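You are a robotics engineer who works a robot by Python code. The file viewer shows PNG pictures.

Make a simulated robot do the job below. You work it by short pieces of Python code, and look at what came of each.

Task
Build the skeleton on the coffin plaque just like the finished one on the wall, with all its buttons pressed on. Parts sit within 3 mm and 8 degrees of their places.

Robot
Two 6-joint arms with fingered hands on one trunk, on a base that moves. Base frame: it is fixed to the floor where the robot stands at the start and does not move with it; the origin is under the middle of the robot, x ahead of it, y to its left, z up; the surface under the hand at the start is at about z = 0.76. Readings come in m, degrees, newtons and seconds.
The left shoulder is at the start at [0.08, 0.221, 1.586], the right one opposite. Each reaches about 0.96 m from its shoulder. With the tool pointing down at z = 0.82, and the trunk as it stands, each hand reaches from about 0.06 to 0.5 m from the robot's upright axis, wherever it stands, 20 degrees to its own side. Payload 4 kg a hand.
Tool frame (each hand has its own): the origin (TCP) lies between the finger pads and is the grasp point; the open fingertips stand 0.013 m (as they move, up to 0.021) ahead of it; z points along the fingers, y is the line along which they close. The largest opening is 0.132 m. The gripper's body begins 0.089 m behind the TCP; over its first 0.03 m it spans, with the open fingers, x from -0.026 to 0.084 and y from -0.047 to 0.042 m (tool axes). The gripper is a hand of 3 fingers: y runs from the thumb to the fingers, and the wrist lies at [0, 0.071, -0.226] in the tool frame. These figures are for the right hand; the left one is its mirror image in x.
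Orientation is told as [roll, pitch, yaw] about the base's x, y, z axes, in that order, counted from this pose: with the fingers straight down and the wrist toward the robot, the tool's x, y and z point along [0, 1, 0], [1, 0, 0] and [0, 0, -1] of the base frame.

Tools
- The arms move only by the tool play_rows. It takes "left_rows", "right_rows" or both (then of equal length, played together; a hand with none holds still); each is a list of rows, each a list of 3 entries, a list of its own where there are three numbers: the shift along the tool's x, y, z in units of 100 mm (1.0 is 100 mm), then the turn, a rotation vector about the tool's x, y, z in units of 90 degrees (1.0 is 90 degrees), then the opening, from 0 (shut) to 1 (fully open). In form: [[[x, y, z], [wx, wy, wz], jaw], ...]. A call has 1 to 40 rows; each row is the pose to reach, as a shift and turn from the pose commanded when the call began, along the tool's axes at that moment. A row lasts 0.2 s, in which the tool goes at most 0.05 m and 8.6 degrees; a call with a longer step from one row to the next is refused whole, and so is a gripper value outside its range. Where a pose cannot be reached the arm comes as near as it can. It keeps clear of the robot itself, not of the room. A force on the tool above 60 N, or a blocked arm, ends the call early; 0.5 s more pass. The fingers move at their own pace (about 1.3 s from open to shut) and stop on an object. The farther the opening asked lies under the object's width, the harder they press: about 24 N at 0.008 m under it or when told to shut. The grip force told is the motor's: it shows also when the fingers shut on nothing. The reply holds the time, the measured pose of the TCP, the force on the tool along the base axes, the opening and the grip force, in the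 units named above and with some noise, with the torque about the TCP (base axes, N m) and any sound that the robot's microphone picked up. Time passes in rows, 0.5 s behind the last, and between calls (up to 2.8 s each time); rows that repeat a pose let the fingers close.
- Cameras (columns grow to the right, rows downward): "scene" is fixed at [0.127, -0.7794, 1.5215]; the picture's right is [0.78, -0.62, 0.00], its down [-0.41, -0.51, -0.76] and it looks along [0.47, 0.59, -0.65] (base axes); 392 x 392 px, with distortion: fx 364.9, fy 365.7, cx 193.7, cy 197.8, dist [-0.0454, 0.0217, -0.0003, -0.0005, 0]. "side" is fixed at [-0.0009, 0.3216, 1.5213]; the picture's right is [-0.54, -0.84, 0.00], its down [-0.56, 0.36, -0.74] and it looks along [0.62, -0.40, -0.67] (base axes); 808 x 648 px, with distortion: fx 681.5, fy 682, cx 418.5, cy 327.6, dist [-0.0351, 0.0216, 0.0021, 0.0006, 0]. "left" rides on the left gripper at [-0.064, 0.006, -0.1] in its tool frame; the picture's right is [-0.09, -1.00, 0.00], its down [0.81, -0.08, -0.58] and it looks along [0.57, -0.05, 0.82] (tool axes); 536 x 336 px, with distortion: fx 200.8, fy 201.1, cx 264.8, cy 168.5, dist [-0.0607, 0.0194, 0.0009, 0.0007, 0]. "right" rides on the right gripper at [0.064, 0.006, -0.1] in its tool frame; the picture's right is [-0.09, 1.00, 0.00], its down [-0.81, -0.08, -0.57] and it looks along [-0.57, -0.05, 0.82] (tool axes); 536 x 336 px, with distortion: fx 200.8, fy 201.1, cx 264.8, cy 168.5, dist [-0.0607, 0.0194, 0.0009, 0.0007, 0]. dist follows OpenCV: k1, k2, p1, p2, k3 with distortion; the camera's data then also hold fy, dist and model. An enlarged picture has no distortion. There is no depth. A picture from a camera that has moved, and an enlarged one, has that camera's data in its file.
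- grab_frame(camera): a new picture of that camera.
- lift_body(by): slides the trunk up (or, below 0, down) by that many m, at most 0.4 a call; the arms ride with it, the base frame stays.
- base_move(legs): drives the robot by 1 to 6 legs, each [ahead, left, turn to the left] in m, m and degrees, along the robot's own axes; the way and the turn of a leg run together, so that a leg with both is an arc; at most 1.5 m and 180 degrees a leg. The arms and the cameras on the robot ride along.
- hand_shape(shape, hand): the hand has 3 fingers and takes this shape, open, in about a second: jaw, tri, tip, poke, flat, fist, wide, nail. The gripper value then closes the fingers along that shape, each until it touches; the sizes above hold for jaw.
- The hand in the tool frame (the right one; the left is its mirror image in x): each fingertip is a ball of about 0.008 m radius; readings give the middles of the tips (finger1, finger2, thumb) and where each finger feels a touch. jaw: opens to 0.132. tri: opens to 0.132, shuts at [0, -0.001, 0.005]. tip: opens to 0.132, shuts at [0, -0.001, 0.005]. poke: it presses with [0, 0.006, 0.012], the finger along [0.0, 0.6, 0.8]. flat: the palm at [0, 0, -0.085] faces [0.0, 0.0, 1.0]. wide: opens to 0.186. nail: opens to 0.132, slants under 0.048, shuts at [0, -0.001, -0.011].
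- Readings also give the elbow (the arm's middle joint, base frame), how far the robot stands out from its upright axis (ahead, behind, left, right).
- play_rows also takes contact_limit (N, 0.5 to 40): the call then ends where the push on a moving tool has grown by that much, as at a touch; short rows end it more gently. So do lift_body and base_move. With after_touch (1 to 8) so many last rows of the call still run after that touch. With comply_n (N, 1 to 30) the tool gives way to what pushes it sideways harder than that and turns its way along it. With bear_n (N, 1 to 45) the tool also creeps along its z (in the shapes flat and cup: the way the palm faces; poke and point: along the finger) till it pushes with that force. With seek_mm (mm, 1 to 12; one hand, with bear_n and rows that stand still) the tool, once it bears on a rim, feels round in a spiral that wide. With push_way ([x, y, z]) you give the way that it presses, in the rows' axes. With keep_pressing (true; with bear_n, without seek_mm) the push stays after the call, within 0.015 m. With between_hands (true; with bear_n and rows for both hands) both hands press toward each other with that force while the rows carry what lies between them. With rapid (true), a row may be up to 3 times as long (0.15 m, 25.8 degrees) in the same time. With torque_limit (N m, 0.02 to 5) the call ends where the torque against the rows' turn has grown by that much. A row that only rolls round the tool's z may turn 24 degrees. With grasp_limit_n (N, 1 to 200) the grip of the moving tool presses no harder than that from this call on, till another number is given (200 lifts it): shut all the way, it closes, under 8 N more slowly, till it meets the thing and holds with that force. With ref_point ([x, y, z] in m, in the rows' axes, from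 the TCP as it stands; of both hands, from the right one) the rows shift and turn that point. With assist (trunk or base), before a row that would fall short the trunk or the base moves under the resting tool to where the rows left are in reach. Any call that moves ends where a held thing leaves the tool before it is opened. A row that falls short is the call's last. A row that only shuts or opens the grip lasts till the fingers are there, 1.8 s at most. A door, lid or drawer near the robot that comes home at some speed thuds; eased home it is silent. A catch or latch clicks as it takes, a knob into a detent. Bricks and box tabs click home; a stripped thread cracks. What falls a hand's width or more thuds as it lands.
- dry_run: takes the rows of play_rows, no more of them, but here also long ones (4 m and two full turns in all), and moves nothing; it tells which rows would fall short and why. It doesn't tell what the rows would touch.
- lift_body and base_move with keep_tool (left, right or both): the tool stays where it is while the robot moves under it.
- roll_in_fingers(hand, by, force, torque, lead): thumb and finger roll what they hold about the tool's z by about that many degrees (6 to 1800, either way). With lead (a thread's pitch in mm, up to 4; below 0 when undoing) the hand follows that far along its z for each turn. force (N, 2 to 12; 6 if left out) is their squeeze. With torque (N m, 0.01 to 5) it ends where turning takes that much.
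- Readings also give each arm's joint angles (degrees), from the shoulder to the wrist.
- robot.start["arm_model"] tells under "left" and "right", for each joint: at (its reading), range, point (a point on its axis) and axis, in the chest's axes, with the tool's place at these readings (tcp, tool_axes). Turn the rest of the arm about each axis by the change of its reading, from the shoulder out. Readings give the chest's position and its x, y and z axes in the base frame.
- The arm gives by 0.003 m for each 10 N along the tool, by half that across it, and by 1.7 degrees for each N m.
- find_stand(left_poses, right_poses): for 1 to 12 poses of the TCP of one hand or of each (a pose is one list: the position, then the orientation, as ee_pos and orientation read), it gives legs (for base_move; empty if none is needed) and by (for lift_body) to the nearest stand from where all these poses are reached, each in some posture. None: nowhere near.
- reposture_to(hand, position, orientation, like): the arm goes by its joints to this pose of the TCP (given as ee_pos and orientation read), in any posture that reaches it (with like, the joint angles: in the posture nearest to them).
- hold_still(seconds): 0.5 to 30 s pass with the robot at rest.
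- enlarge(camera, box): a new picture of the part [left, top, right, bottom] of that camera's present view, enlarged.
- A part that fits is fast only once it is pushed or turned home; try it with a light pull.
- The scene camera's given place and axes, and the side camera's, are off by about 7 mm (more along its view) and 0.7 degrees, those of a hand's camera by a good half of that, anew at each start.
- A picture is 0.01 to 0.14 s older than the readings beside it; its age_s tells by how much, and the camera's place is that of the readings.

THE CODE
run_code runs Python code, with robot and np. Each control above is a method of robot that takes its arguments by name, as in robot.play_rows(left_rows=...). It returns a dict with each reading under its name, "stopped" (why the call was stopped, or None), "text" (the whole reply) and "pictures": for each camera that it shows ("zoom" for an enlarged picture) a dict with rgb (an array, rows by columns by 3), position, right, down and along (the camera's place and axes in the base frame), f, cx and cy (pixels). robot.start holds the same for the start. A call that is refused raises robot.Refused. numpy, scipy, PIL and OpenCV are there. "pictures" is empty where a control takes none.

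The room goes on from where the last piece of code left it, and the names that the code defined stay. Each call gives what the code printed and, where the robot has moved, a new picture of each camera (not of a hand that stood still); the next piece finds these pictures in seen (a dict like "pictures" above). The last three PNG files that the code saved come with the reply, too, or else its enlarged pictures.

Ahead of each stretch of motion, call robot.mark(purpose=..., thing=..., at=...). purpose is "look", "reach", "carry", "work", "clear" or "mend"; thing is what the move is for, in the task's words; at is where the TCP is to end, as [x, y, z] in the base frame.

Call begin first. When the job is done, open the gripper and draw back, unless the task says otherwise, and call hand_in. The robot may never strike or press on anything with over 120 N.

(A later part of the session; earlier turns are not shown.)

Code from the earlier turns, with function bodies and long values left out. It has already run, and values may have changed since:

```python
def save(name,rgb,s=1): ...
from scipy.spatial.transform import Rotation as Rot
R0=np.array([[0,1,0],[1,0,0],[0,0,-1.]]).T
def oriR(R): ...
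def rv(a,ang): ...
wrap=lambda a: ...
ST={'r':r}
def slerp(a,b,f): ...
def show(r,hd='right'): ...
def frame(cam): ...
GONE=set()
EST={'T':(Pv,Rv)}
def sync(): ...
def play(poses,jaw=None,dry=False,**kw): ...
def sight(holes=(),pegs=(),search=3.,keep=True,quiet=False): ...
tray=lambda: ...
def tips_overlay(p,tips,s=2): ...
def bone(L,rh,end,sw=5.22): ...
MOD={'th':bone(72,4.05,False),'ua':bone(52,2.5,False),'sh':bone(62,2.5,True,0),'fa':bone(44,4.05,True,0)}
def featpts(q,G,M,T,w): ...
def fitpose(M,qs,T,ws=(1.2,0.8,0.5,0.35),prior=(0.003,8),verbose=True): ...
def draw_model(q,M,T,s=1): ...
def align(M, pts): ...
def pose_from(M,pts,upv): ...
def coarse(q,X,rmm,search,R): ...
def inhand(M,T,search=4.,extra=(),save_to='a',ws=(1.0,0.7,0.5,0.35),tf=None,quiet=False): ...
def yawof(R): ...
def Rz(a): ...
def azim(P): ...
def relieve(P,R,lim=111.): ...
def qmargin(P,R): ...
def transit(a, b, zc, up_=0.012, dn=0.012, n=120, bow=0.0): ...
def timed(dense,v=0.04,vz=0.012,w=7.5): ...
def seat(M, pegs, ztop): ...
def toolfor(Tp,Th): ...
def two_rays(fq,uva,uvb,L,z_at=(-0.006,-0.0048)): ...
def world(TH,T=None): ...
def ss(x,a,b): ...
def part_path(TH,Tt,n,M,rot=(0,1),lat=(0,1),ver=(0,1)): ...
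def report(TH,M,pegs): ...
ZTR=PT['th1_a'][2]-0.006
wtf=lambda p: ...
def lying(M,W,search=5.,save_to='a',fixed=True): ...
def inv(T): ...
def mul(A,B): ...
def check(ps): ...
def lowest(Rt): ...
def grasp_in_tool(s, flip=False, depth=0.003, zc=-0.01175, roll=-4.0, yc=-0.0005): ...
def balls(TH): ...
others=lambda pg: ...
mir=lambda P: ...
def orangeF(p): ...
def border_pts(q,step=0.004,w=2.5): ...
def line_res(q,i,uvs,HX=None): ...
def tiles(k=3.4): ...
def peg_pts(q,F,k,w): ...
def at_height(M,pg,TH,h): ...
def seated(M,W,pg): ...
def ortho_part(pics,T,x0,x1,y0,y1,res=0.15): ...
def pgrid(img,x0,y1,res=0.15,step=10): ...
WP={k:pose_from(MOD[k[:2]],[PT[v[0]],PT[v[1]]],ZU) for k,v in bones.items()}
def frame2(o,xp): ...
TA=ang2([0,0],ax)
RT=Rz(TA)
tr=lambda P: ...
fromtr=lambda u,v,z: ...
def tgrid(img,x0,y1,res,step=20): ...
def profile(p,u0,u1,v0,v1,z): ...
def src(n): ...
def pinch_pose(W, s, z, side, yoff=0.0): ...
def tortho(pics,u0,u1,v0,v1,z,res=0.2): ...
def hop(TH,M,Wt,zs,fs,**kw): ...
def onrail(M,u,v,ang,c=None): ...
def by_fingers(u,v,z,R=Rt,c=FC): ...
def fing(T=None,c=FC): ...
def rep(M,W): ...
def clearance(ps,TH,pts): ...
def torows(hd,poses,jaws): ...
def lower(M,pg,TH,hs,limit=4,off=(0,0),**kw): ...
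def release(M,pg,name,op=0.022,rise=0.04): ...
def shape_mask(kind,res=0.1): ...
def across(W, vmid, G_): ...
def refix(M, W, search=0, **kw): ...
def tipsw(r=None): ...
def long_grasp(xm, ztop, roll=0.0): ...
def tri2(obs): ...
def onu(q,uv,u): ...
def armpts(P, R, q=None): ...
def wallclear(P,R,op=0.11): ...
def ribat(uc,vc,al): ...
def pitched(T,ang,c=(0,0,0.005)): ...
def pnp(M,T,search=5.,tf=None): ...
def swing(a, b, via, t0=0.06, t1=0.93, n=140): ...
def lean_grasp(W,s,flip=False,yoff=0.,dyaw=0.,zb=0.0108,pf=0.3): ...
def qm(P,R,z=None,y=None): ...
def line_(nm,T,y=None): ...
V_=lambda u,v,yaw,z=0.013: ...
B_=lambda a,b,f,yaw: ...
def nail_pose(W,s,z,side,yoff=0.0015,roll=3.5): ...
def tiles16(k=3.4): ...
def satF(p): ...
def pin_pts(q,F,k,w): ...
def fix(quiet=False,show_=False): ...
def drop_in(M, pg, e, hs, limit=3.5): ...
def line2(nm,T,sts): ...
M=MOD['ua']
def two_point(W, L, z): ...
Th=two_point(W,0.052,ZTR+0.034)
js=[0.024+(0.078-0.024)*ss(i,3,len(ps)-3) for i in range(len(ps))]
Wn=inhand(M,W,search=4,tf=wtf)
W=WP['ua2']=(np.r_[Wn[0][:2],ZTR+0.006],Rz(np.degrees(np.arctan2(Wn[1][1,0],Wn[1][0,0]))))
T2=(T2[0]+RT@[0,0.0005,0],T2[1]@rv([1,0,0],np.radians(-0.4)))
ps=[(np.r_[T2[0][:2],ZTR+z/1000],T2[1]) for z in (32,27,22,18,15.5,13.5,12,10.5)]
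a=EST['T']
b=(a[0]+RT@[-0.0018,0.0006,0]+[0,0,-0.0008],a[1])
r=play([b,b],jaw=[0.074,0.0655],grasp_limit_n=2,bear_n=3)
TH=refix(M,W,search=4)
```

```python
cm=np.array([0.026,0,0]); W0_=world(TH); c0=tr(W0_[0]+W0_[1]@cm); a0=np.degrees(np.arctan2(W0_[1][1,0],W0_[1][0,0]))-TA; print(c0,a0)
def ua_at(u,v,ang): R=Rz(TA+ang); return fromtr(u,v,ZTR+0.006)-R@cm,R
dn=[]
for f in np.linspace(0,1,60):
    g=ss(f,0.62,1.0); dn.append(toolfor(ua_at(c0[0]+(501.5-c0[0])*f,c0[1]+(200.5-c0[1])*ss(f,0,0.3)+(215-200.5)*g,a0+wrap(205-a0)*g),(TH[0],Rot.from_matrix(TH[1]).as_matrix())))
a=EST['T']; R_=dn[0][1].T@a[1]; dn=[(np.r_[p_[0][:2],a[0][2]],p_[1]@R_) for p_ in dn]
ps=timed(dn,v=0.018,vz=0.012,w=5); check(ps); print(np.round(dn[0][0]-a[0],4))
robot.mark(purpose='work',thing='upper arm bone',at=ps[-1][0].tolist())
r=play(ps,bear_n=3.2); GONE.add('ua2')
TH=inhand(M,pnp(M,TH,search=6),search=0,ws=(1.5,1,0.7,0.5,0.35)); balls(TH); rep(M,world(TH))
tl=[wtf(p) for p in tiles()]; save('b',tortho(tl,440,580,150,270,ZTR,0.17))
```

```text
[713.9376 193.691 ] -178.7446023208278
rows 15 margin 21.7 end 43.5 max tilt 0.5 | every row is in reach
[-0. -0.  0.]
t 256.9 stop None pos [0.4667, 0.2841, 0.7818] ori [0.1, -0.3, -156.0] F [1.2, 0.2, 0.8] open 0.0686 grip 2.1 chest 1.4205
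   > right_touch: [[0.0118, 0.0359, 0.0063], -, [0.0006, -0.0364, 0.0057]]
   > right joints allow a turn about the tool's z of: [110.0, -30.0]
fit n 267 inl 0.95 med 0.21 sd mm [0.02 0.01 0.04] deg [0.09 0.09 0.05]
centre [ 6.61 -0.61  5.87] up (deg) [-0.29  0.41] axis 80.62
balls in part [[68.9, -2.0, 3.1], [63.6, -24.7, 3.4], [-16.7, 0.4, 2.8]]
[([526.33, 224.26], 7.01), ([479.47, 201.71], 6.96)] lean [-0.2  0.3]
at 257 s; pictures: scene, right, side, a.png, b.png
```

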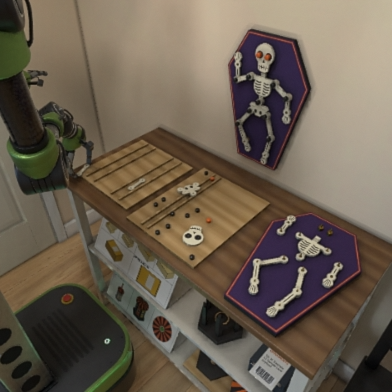

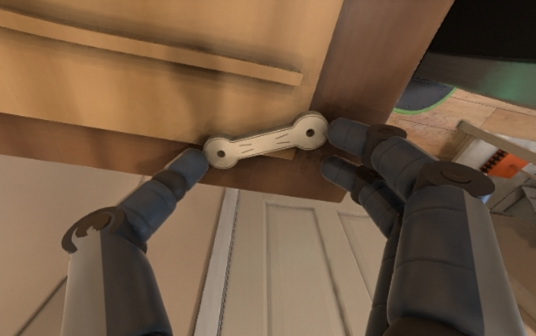

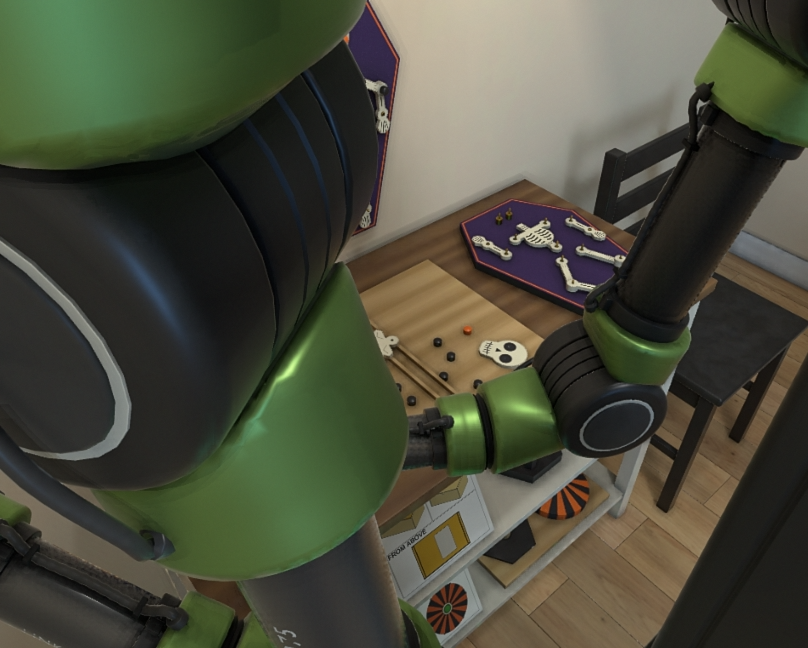

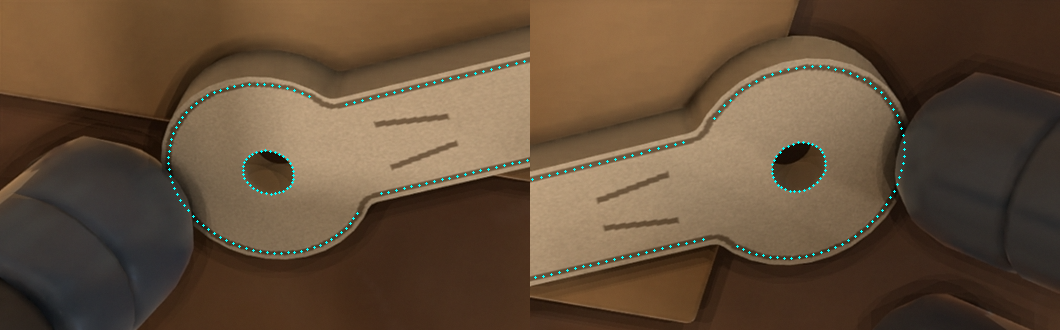

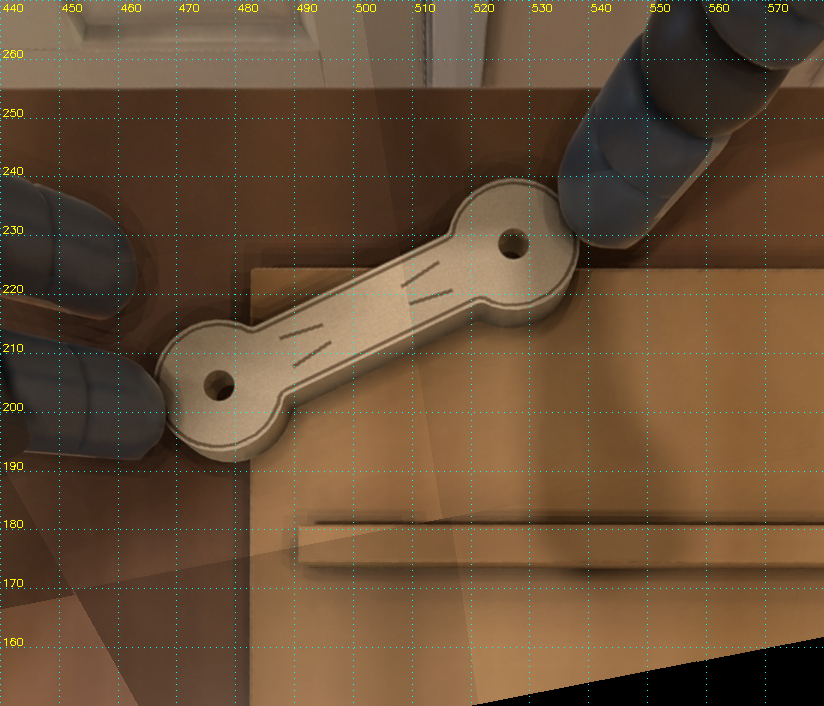

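```python
def rev(W,L): return W[0]+W[1]@[L,0,0],W[1]@Rz(180)
EST['T']=(EST['T'][0]-[0,0,0.001],EST['T'][1]); Wc=world(TH); Wc=rev((np.r_[Wc[0][:2],ZTR+0.006],Rz(np.degrees(np.arctan2(Wc[1][1,0],Wc[1][0,0])))),0.052)
G_=long_grasp(0.02845,0.0012,roll=0.6); Tg=toolfor(Wc,G_); a=EST['T']; print(Tg[0],oriR(Tg[1]),qmargin(*Tg))
robot.mark(purpose='reach',thing='upper arm bone',at=Tg[0].tolist())
ps=[a]
for f,z in ((0.45,0.0),(0.9,0.1),(1,0.55),(1,1)):
    P,R=slerp(a,Tg,f); ps.append((np.r_[P[:2],a[0][2]+(Tg[0][2]-a[0][2])*z+0.0003*(z<0.2)],R))
r=play(ps,jaw=[0.078,0.078,0.077,0.075,0.074],contact_limit=3)
TH=inhand(M,pnp(M,mul(inv(EST['T']),Wc),search=5),search=0,ws=(1.5,1,0.7,0.5,0.35)); balls(TH)
```

```text
[0.4716 0.2794 0.7762] [   0.       -0.6    -146.6236] 31.42789811815902
t 259.8 stop None pos [0.4735, 0.2782, 0.7757] ori [-0.1, -0.6, -146.9] F [0.4, 0.6, -0.2] open 0.073 grip 0.0 chest 1.4205
   > right joints allow a turn about the tool's z of: [130.0, -20.0]
fit n 276 inl 0.96 med 0.2 sd mm [0.01 0.01 0.02] deg [0.08 0.07 0.05]
centre [-0.66  2.34 -0.29] up (deg) [-0.48  0.36] axis -90.36
balls in part [[-17.6, -12.4, -5.5], [-16.3, 11.8, -4.8], [73.9, -1.3, -4.9]]
at 260 s; pictures: scene, right, side, a.png
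```

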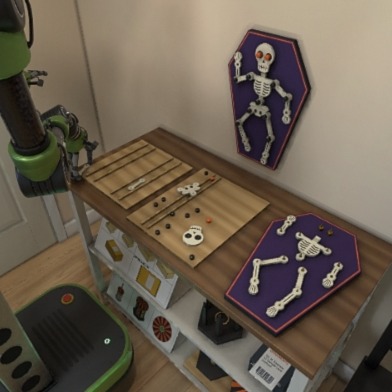

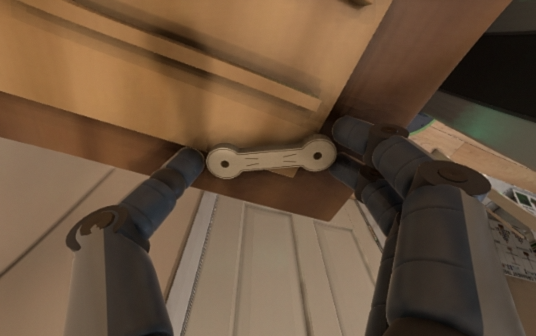

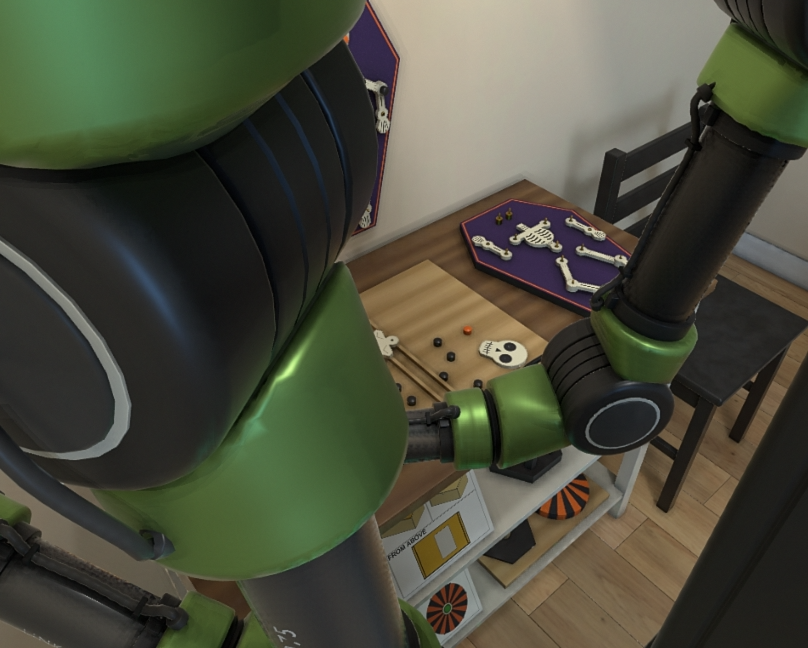

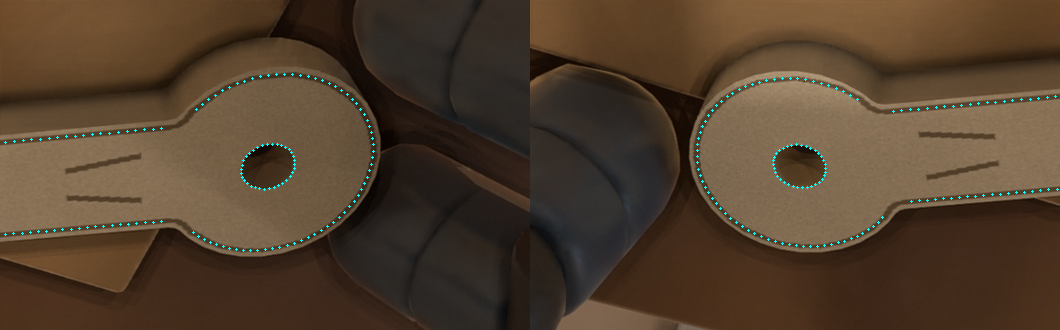

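```python
a=EST['T']; b=(a[0]+a[1]@[-0.0004,0.0003,-0.0016],a[1])
r=play([b,b],jaw=[0.072,0.0],grasp_limit_n=1.3)
TH=inhand(M,pnp(M,TH,search=3),search=0,ws=(1.5,1,0.7,0.5,0.35)); balls(TH)
def ends(TH,M=None):
    M=M or globals()['M']; print('holes in tool',np.round([(TH[0]+TH[1]@h_)*1000 for h_ in M['holes']],2).tolist())
ends(TH)
```

```text
t 261.0 stop None pos [0.47, 0.278, 0.7766] ori [-0.1, -0.6, -146.9] F [-0.3, 0.2, -0.1] open 0.0654 grip 1.4 chest 1.4205
   > right_touch: [[0.0073, 0.0355, 0.0019], [-0.0069, 0.0364, 0.0011], [-0.0005, -0.0344, -0.0004]]
   > right joints allow a turn about the tool's z of: [120.0, -20.0]
fit n 276 inl 0.96 med 0.2 sd mm [0.01 0.01 0.02] deg [0.08 0.07 0.05]
centre [-0.42  1.8  -2.63] up (deg) [1.53 0.54] axis -90.21
balls in part [[-13.4, -12.4, -3.6], [-12.5, 11.3, -3.8], [70.2, -1.7, -1.8]]
holes in tool [[-0.32, 27.8, -2.38], [-0.51, -24.2, -2.88]]
at 261 s; pictures: scene, right, side, a.png
```

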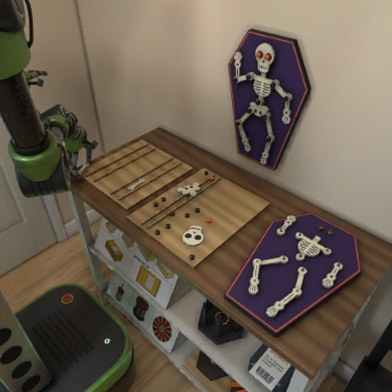

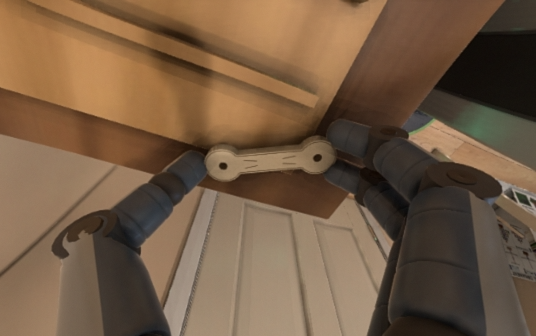

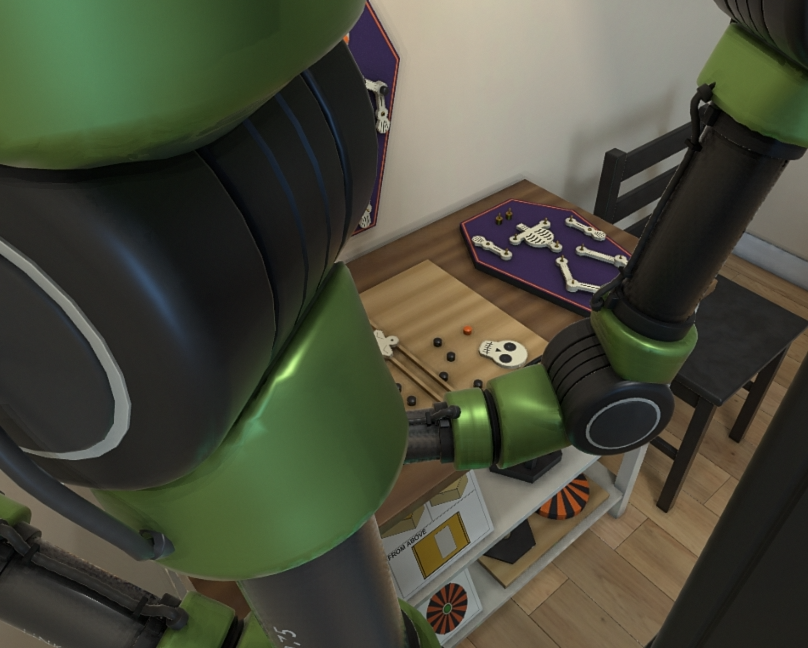

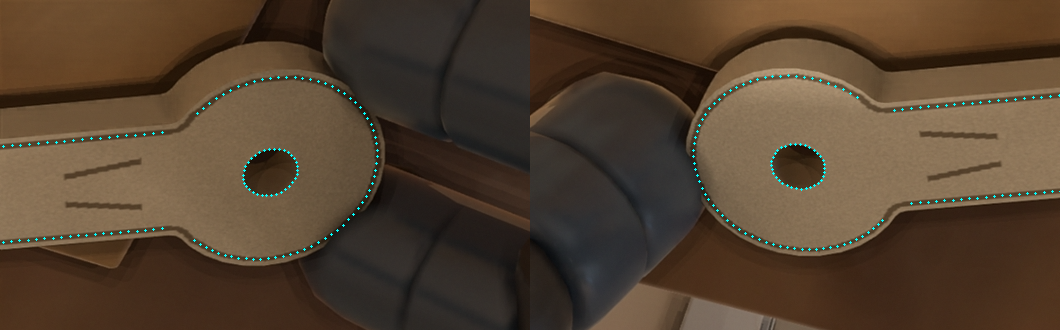

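```python
pg=['elL','shL']
Tq=at_height(M,pg,TH,29.5); print(Tq[0],oriR(Tq[1]))
ps=timed(transit(EST['T'],Tq,0.826),v=0.047,vz=0.016,w=7.8); check(ps)
print(clearance(ps,TH,[[-.02,.012,-.013],[-.02,-.012,-.013],[0.075,0,-.013]]))
robot.mark(purpose='carry',thing='upper arm bone',at=at_height(M,pg,TH,16.5)[0].tolist())
r=play(ps)
TH=inhand(M,pnp(M,TH,search=5),search=0,ws=(1.5,1,0.7,0.5,0.35)); balls(TH); ends(TH); fix(); e=report(TH,M,pg)
```

```text
[ 0.7772 -0.3906  0.8108] [  1.5255  -0.5417 122.4543]
rows 21 margin 27.8 end 38.9 max tilt 1.6 | every row is in reach
[-27. -11.   4.  14.  14.  14.  14.  14.  14.  14.  14.  14.  14.  14.  14.  14.  14.  14.  14.   5.  -1.]
t 266.4 stop None pos [0.7775, -0.3943, 0.8057] ori [1.6, -0.9, 122.5] F [0.0, 0.2, -0.2] open 0.0649 grip 0.9 chest 1.4209
   > right_touch: [[0.0063, 0.036, 0.0009], [-0.0066, 0.0353, 0.001], [0.0001, -0.0343, -0.0014]]
   > right joints allow a turn about the tool's z of: [60.0, -20.0]
fit n 271 inl 0.95 med 0.23 sd mm [0.01 0.01 0.02] deg [0.08 0.07 0.06]
centre [-0.76  1.7  -2.82] up (deg) [-0.34  0.28] axis -90.29
balls in part [[-14.2, -12.0, -3.4], [-13.0, 11.6, -3.5], [70.1, -2.1, -1.9]]
holes in tool [[-0.63, 27.7, -2.7], [-0.89, -24.3, -2.95]]
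fix: lines [0, 3, 4, 5] pegs ['eyeL', 'shR'] parts ['faL', 'faR', 'rib'] med 0.12 sd [0.06 0.07 0.05] pose [ 0.7754 -0.3934  0.8052] [  1.57  -0.74 122.46] vs est [-2.07  0.89 -0.54]
underside holes vs pegs [[-1.62, -2.84, 24.21], [-1.58, -2.79, 23.81]] tilt [1.86 0.64]
at 266 s; pictures: scene, right, side, a.png
```

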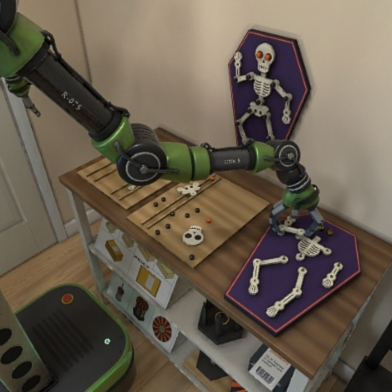

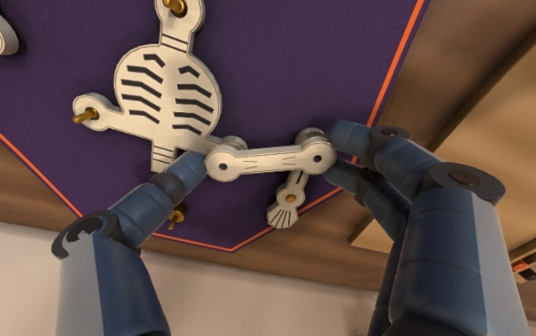

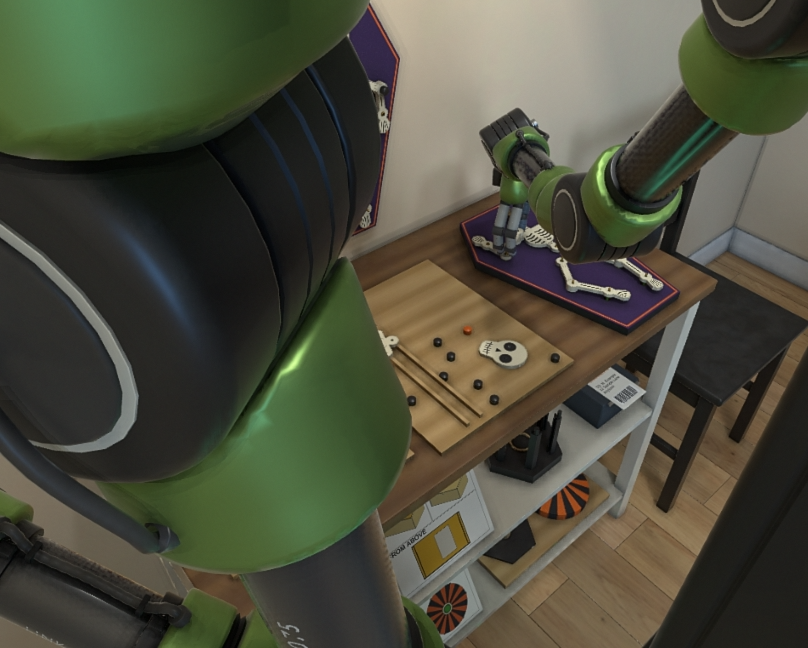

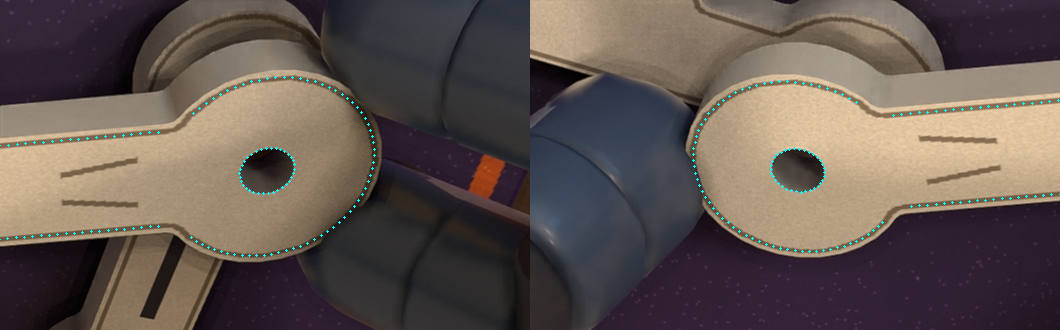

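```python
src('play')
T=fix(show_=True); TH=inhand(M,TH,search=0); e=report(TH,M,pg); show(ST['r'])
s=frame('side'); save('s',s['rgb'],1)
```

```text
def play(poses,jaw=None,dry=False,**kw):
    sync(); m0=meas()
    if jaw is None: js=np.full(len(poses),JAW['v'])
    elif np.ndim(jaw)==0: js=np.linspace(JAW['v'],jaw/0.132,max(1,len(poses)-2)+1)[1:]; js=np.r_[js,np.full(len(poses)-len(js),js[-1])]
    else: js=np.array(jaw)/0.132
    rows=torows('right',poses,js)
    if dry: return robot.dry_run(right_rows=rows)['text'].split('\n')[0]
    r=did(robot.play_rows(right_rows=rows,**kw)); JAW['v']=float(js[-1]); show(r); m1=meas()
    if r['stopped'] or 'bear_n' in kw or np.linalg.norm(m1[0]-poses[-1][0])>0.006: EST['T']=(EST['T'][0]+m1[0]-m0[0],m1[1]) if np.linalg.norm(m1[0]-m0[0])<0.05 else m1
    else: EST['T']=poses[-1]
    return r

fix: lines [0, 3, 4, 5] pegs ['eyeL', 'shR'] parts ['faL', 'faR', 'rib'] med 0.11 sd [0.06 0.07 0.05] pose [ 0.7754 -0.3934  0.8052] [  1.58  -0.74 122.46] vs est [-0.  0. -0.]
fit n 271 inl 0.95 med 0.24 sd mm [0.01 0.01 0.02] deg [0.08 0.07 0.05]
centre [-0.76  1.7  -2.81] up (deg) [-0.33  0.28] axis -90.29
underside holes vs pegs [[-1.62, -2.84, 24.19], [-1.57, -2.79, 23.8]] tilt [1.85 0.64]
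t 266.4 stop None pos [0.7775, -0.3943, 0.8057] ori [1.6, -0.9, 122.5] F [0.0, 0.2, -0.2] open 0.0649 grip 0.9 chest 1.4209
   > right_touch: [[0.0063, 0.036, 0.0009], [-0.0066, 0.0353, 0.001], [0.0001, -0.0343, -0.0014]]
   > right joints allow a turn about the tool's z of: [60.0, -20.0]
at 266 s; pictures: r.png, a.png, s.png
```

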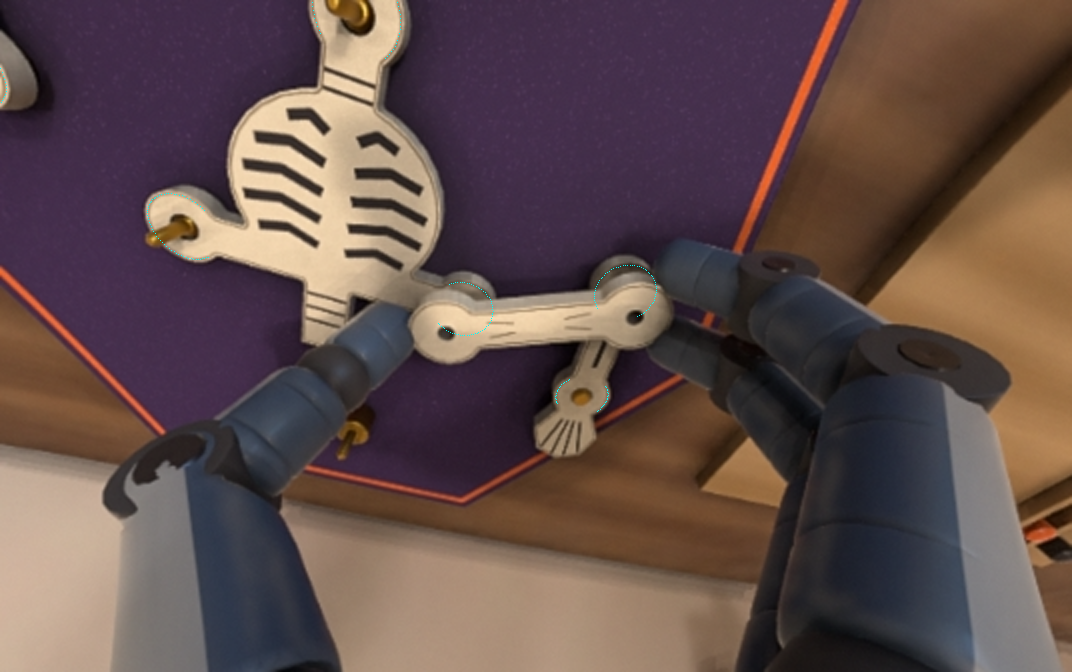

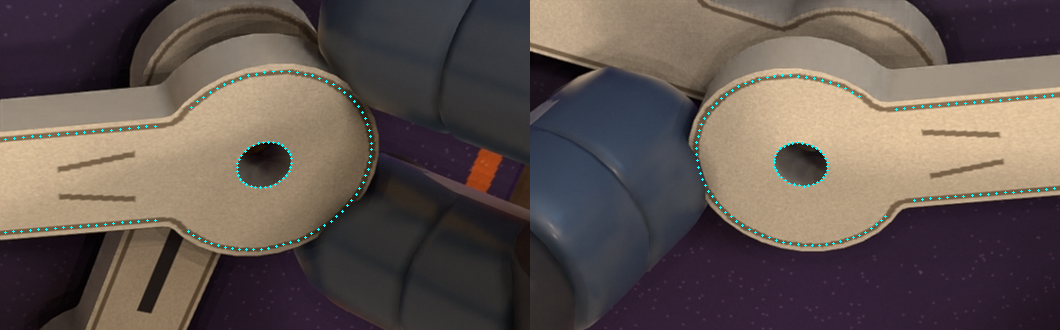

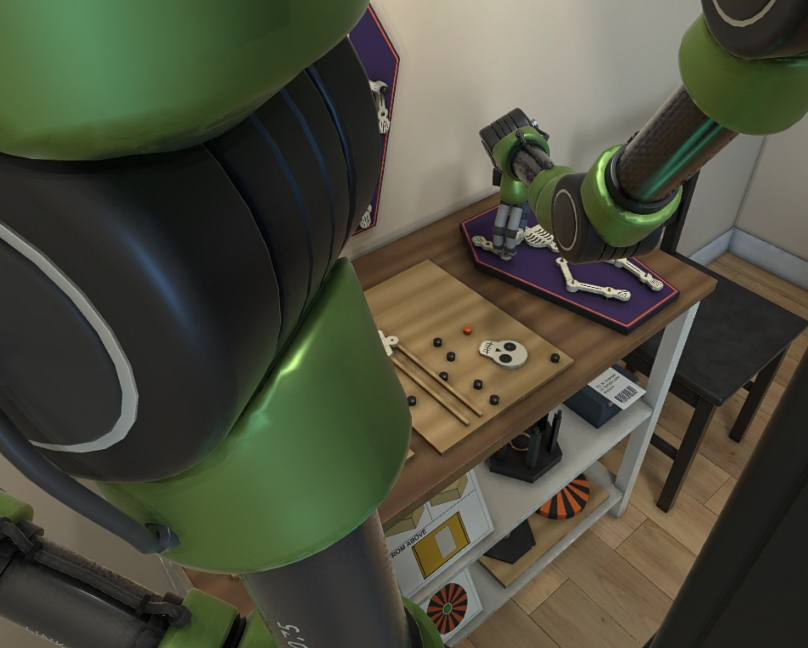

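```python
a=EST['T']; d=np.r_[-e[:,:2].mean(0),1.8]/1000
robot.mark(purpose='carry',thing='upper arm bone',at=(a[0]+d+[0,0,-0.009]).tolist())
play([(a[0]+d*[0.3,0.3,1],a[1]),(a[0]+d,a[1])])
T=fix(); TH=inhand(M,TH,search=0,save_to=None); e=report(TH,M,pg)
```

```text
t 267.1 stop None pos [0.7792, -0.3908, 0.8078] ori [1.6, -0.9, 122.5] F [0.6, 0.2, 0.5] open 0.0649 grip 1.1 chest 1.4209
   > right_touch: [[0.0074, 0.0359, 0.0008], [-0.0074, 0.0351, 0.0011], [-0.0005, -0.0336, -0.0012]]
   > right joints allow a turn about the tool's z of: [60.0, -20.0]
fix: lines [0, 3, 4, 5] pegs ['eyeL', 'shR'] parts ['faL', 'rib'] med 0.1 sd [0.06 0.07 0.05] pose [ 0.7762 -0.3901  0.8078] [  1.59  -0.75 122.46] vs est [-0.87  0.48  0.85]
fit n 271 inl 0.94 med 0.24 sd mm [0.01 0.01 0.02] deg [0.08 0.07 0.05]
centre [-0.76  1.7  -2.82] up (deg) [-0.34  0.28] axis -90.3
underside holes vs pegs [[-0.9, 0.45, 26.86], [-0.84, 0.51, 26.44]] tilt [1.88 0.63]
at 267 s; pictures: scene, right, side, 1856_zoom.png, 1858_zoom.png, 1859_zoom.png
```

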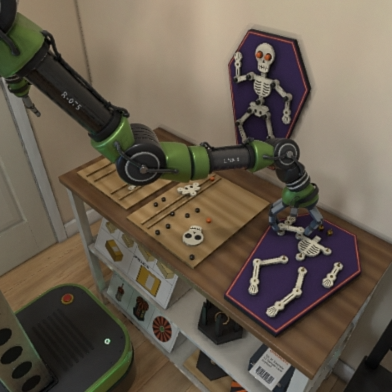

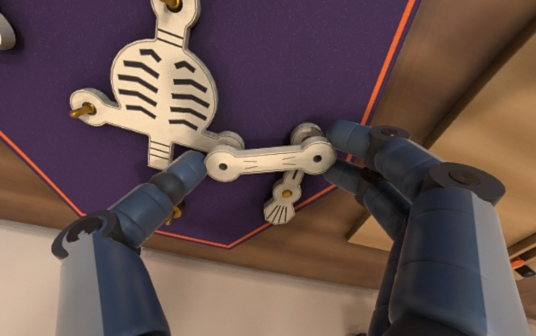

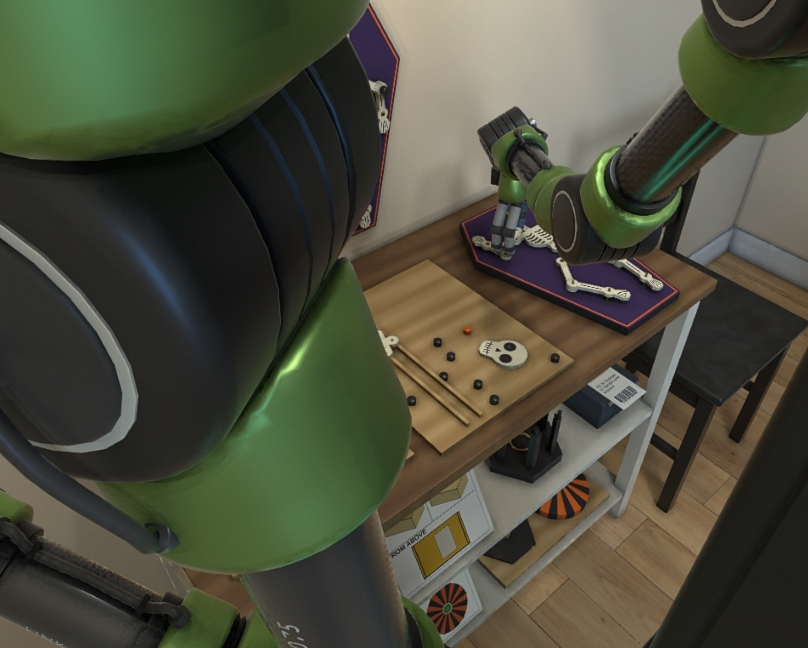

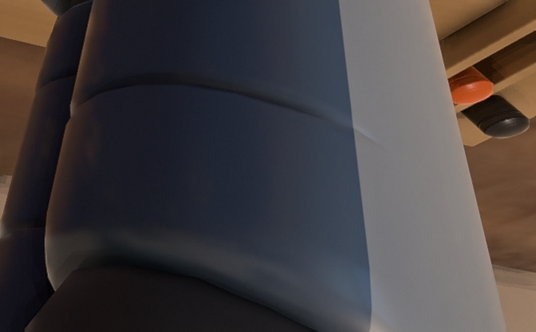

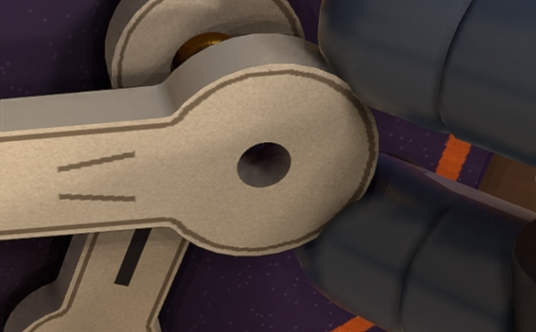

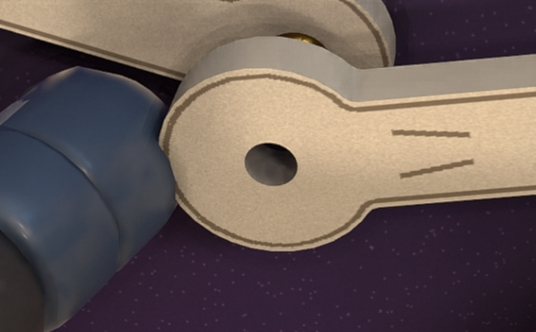

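```python
drop_in(M,pg,e,[24,21.5,19,17])
T=fix(); TH=inhand(M,TH,search=0); e=report(TH,M,pg)
```

```text
t 268.5 stop None pos [0.7794, -0.3909, 0.7995] ori [1.6, -0.9, 122.4] F [-0.5, -0.2, 2.0] open 0.0648 grip 1.2 chest 1.4209
   > right_touch: [[0.0076, 0.0362, 0.0005], [-0.0066, 0.0357, 0.0007], [0.0008, -0.0373, 0.0022]]
   > right joints allow a turn about the tool's z of: [50.0, -20.0]
fix: lines [0, 3, 4, 5] pegs ['elL', 'eyeL', 'shL', 'shR'] parts ['faL', 'rib'] med 0.13 sd [0.05 0.07 0.05] pose [ 0.7777 -0.3901  0.7988] [  1.61  -0.77 122.45] vs est [0.63 0.48 0.65]
fit n 269 inl 0.95 med 0.24 sd mm [0.01 0.01 0.02] deg [0.08 0.07 0.05]
centre [-0.29  1.8  -3.1 ] up (deg) [-0.32  0.34] axis -90.31
underside holes vs pegs [[0.17, 0.28, 18.14], [0.22, 0.34, 17.76]] tilt [1.86 0.67]
at 268 s; pictures: scene, right, side, a.png
```

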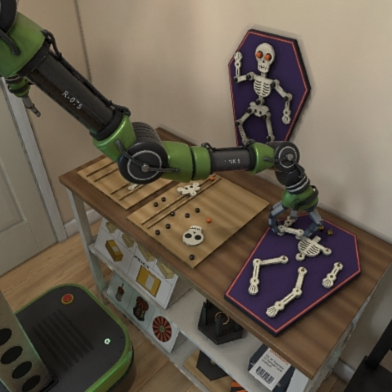

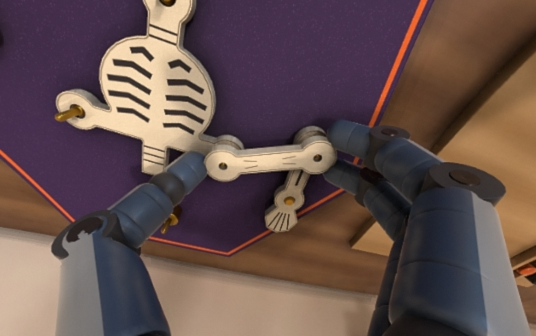

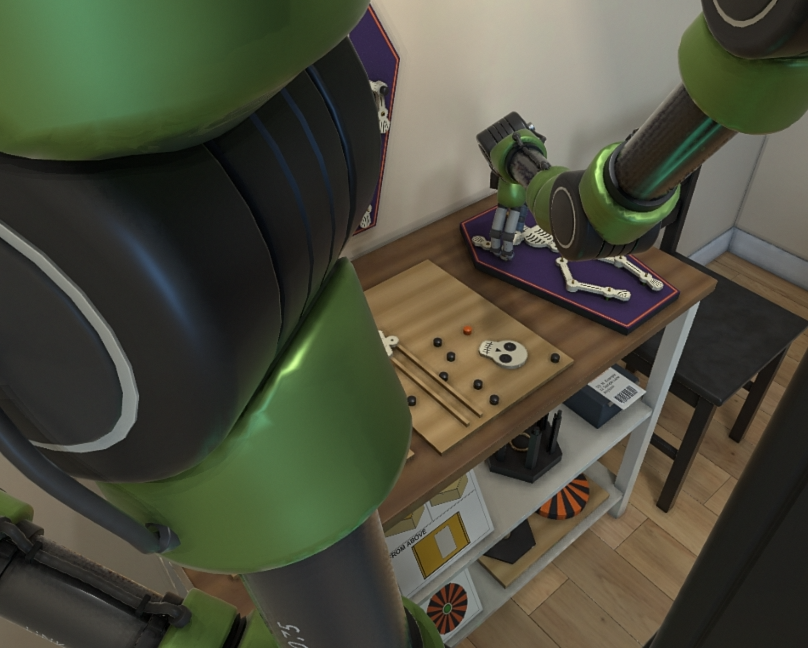

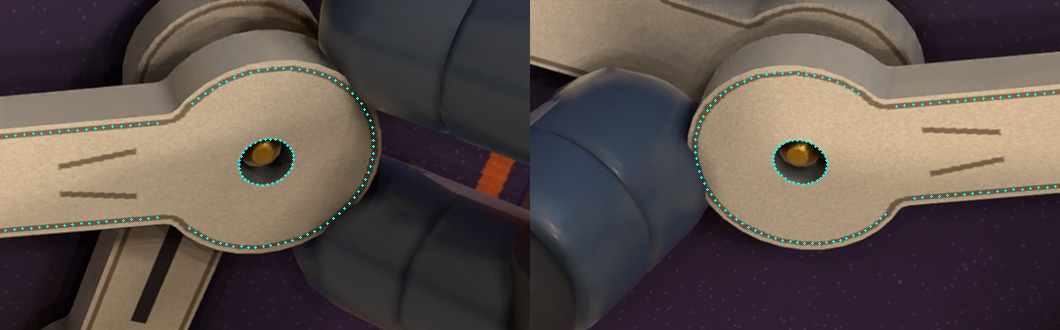

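```python
Wn=release(M,pg,'upper arm bone',op=0.075,rise=0.04)
```

```text
t 270.8 stop None pos [0.7794, -0.3899, 0.8378] ori [1.6, -0.9, 122.4] F [-0.6, 0.2, -0.6] open 0.0744 grip 0.0 chest 1.4209
   > right joints allow a turn about the tool's z of: [70.0, -20.0]
fix: lines [0, 3, 4, 5] pegs ['elL', 'elR', 'eyeL', 'eyeR', 'shL', 'shR'] parts ['faL', 'faR', 'rib'] med 0.23 sd [0.06 0.08 0.04] pose [ 0.7773 -0.388   0.8377] [  1.56  -0.69 122.4 ] vs est [-0.35  2.15 -1.08]
fit n 298 inl 0.97 med 0.17 sd mm [0.02 0.02 0.04] deg [0.12 0.13 0.06]
centre [ 776.18 -388.81  795.22] up (deg) [0.63 0.02] axis -56.91
SEATED? underside holes vs pegs [[-0.68, -0.11, 11.38], [-0.38, 0.11, 11.11]] tilt [0.63 0.02]
at 271 s; pictures: scene, right, side, a.png
```

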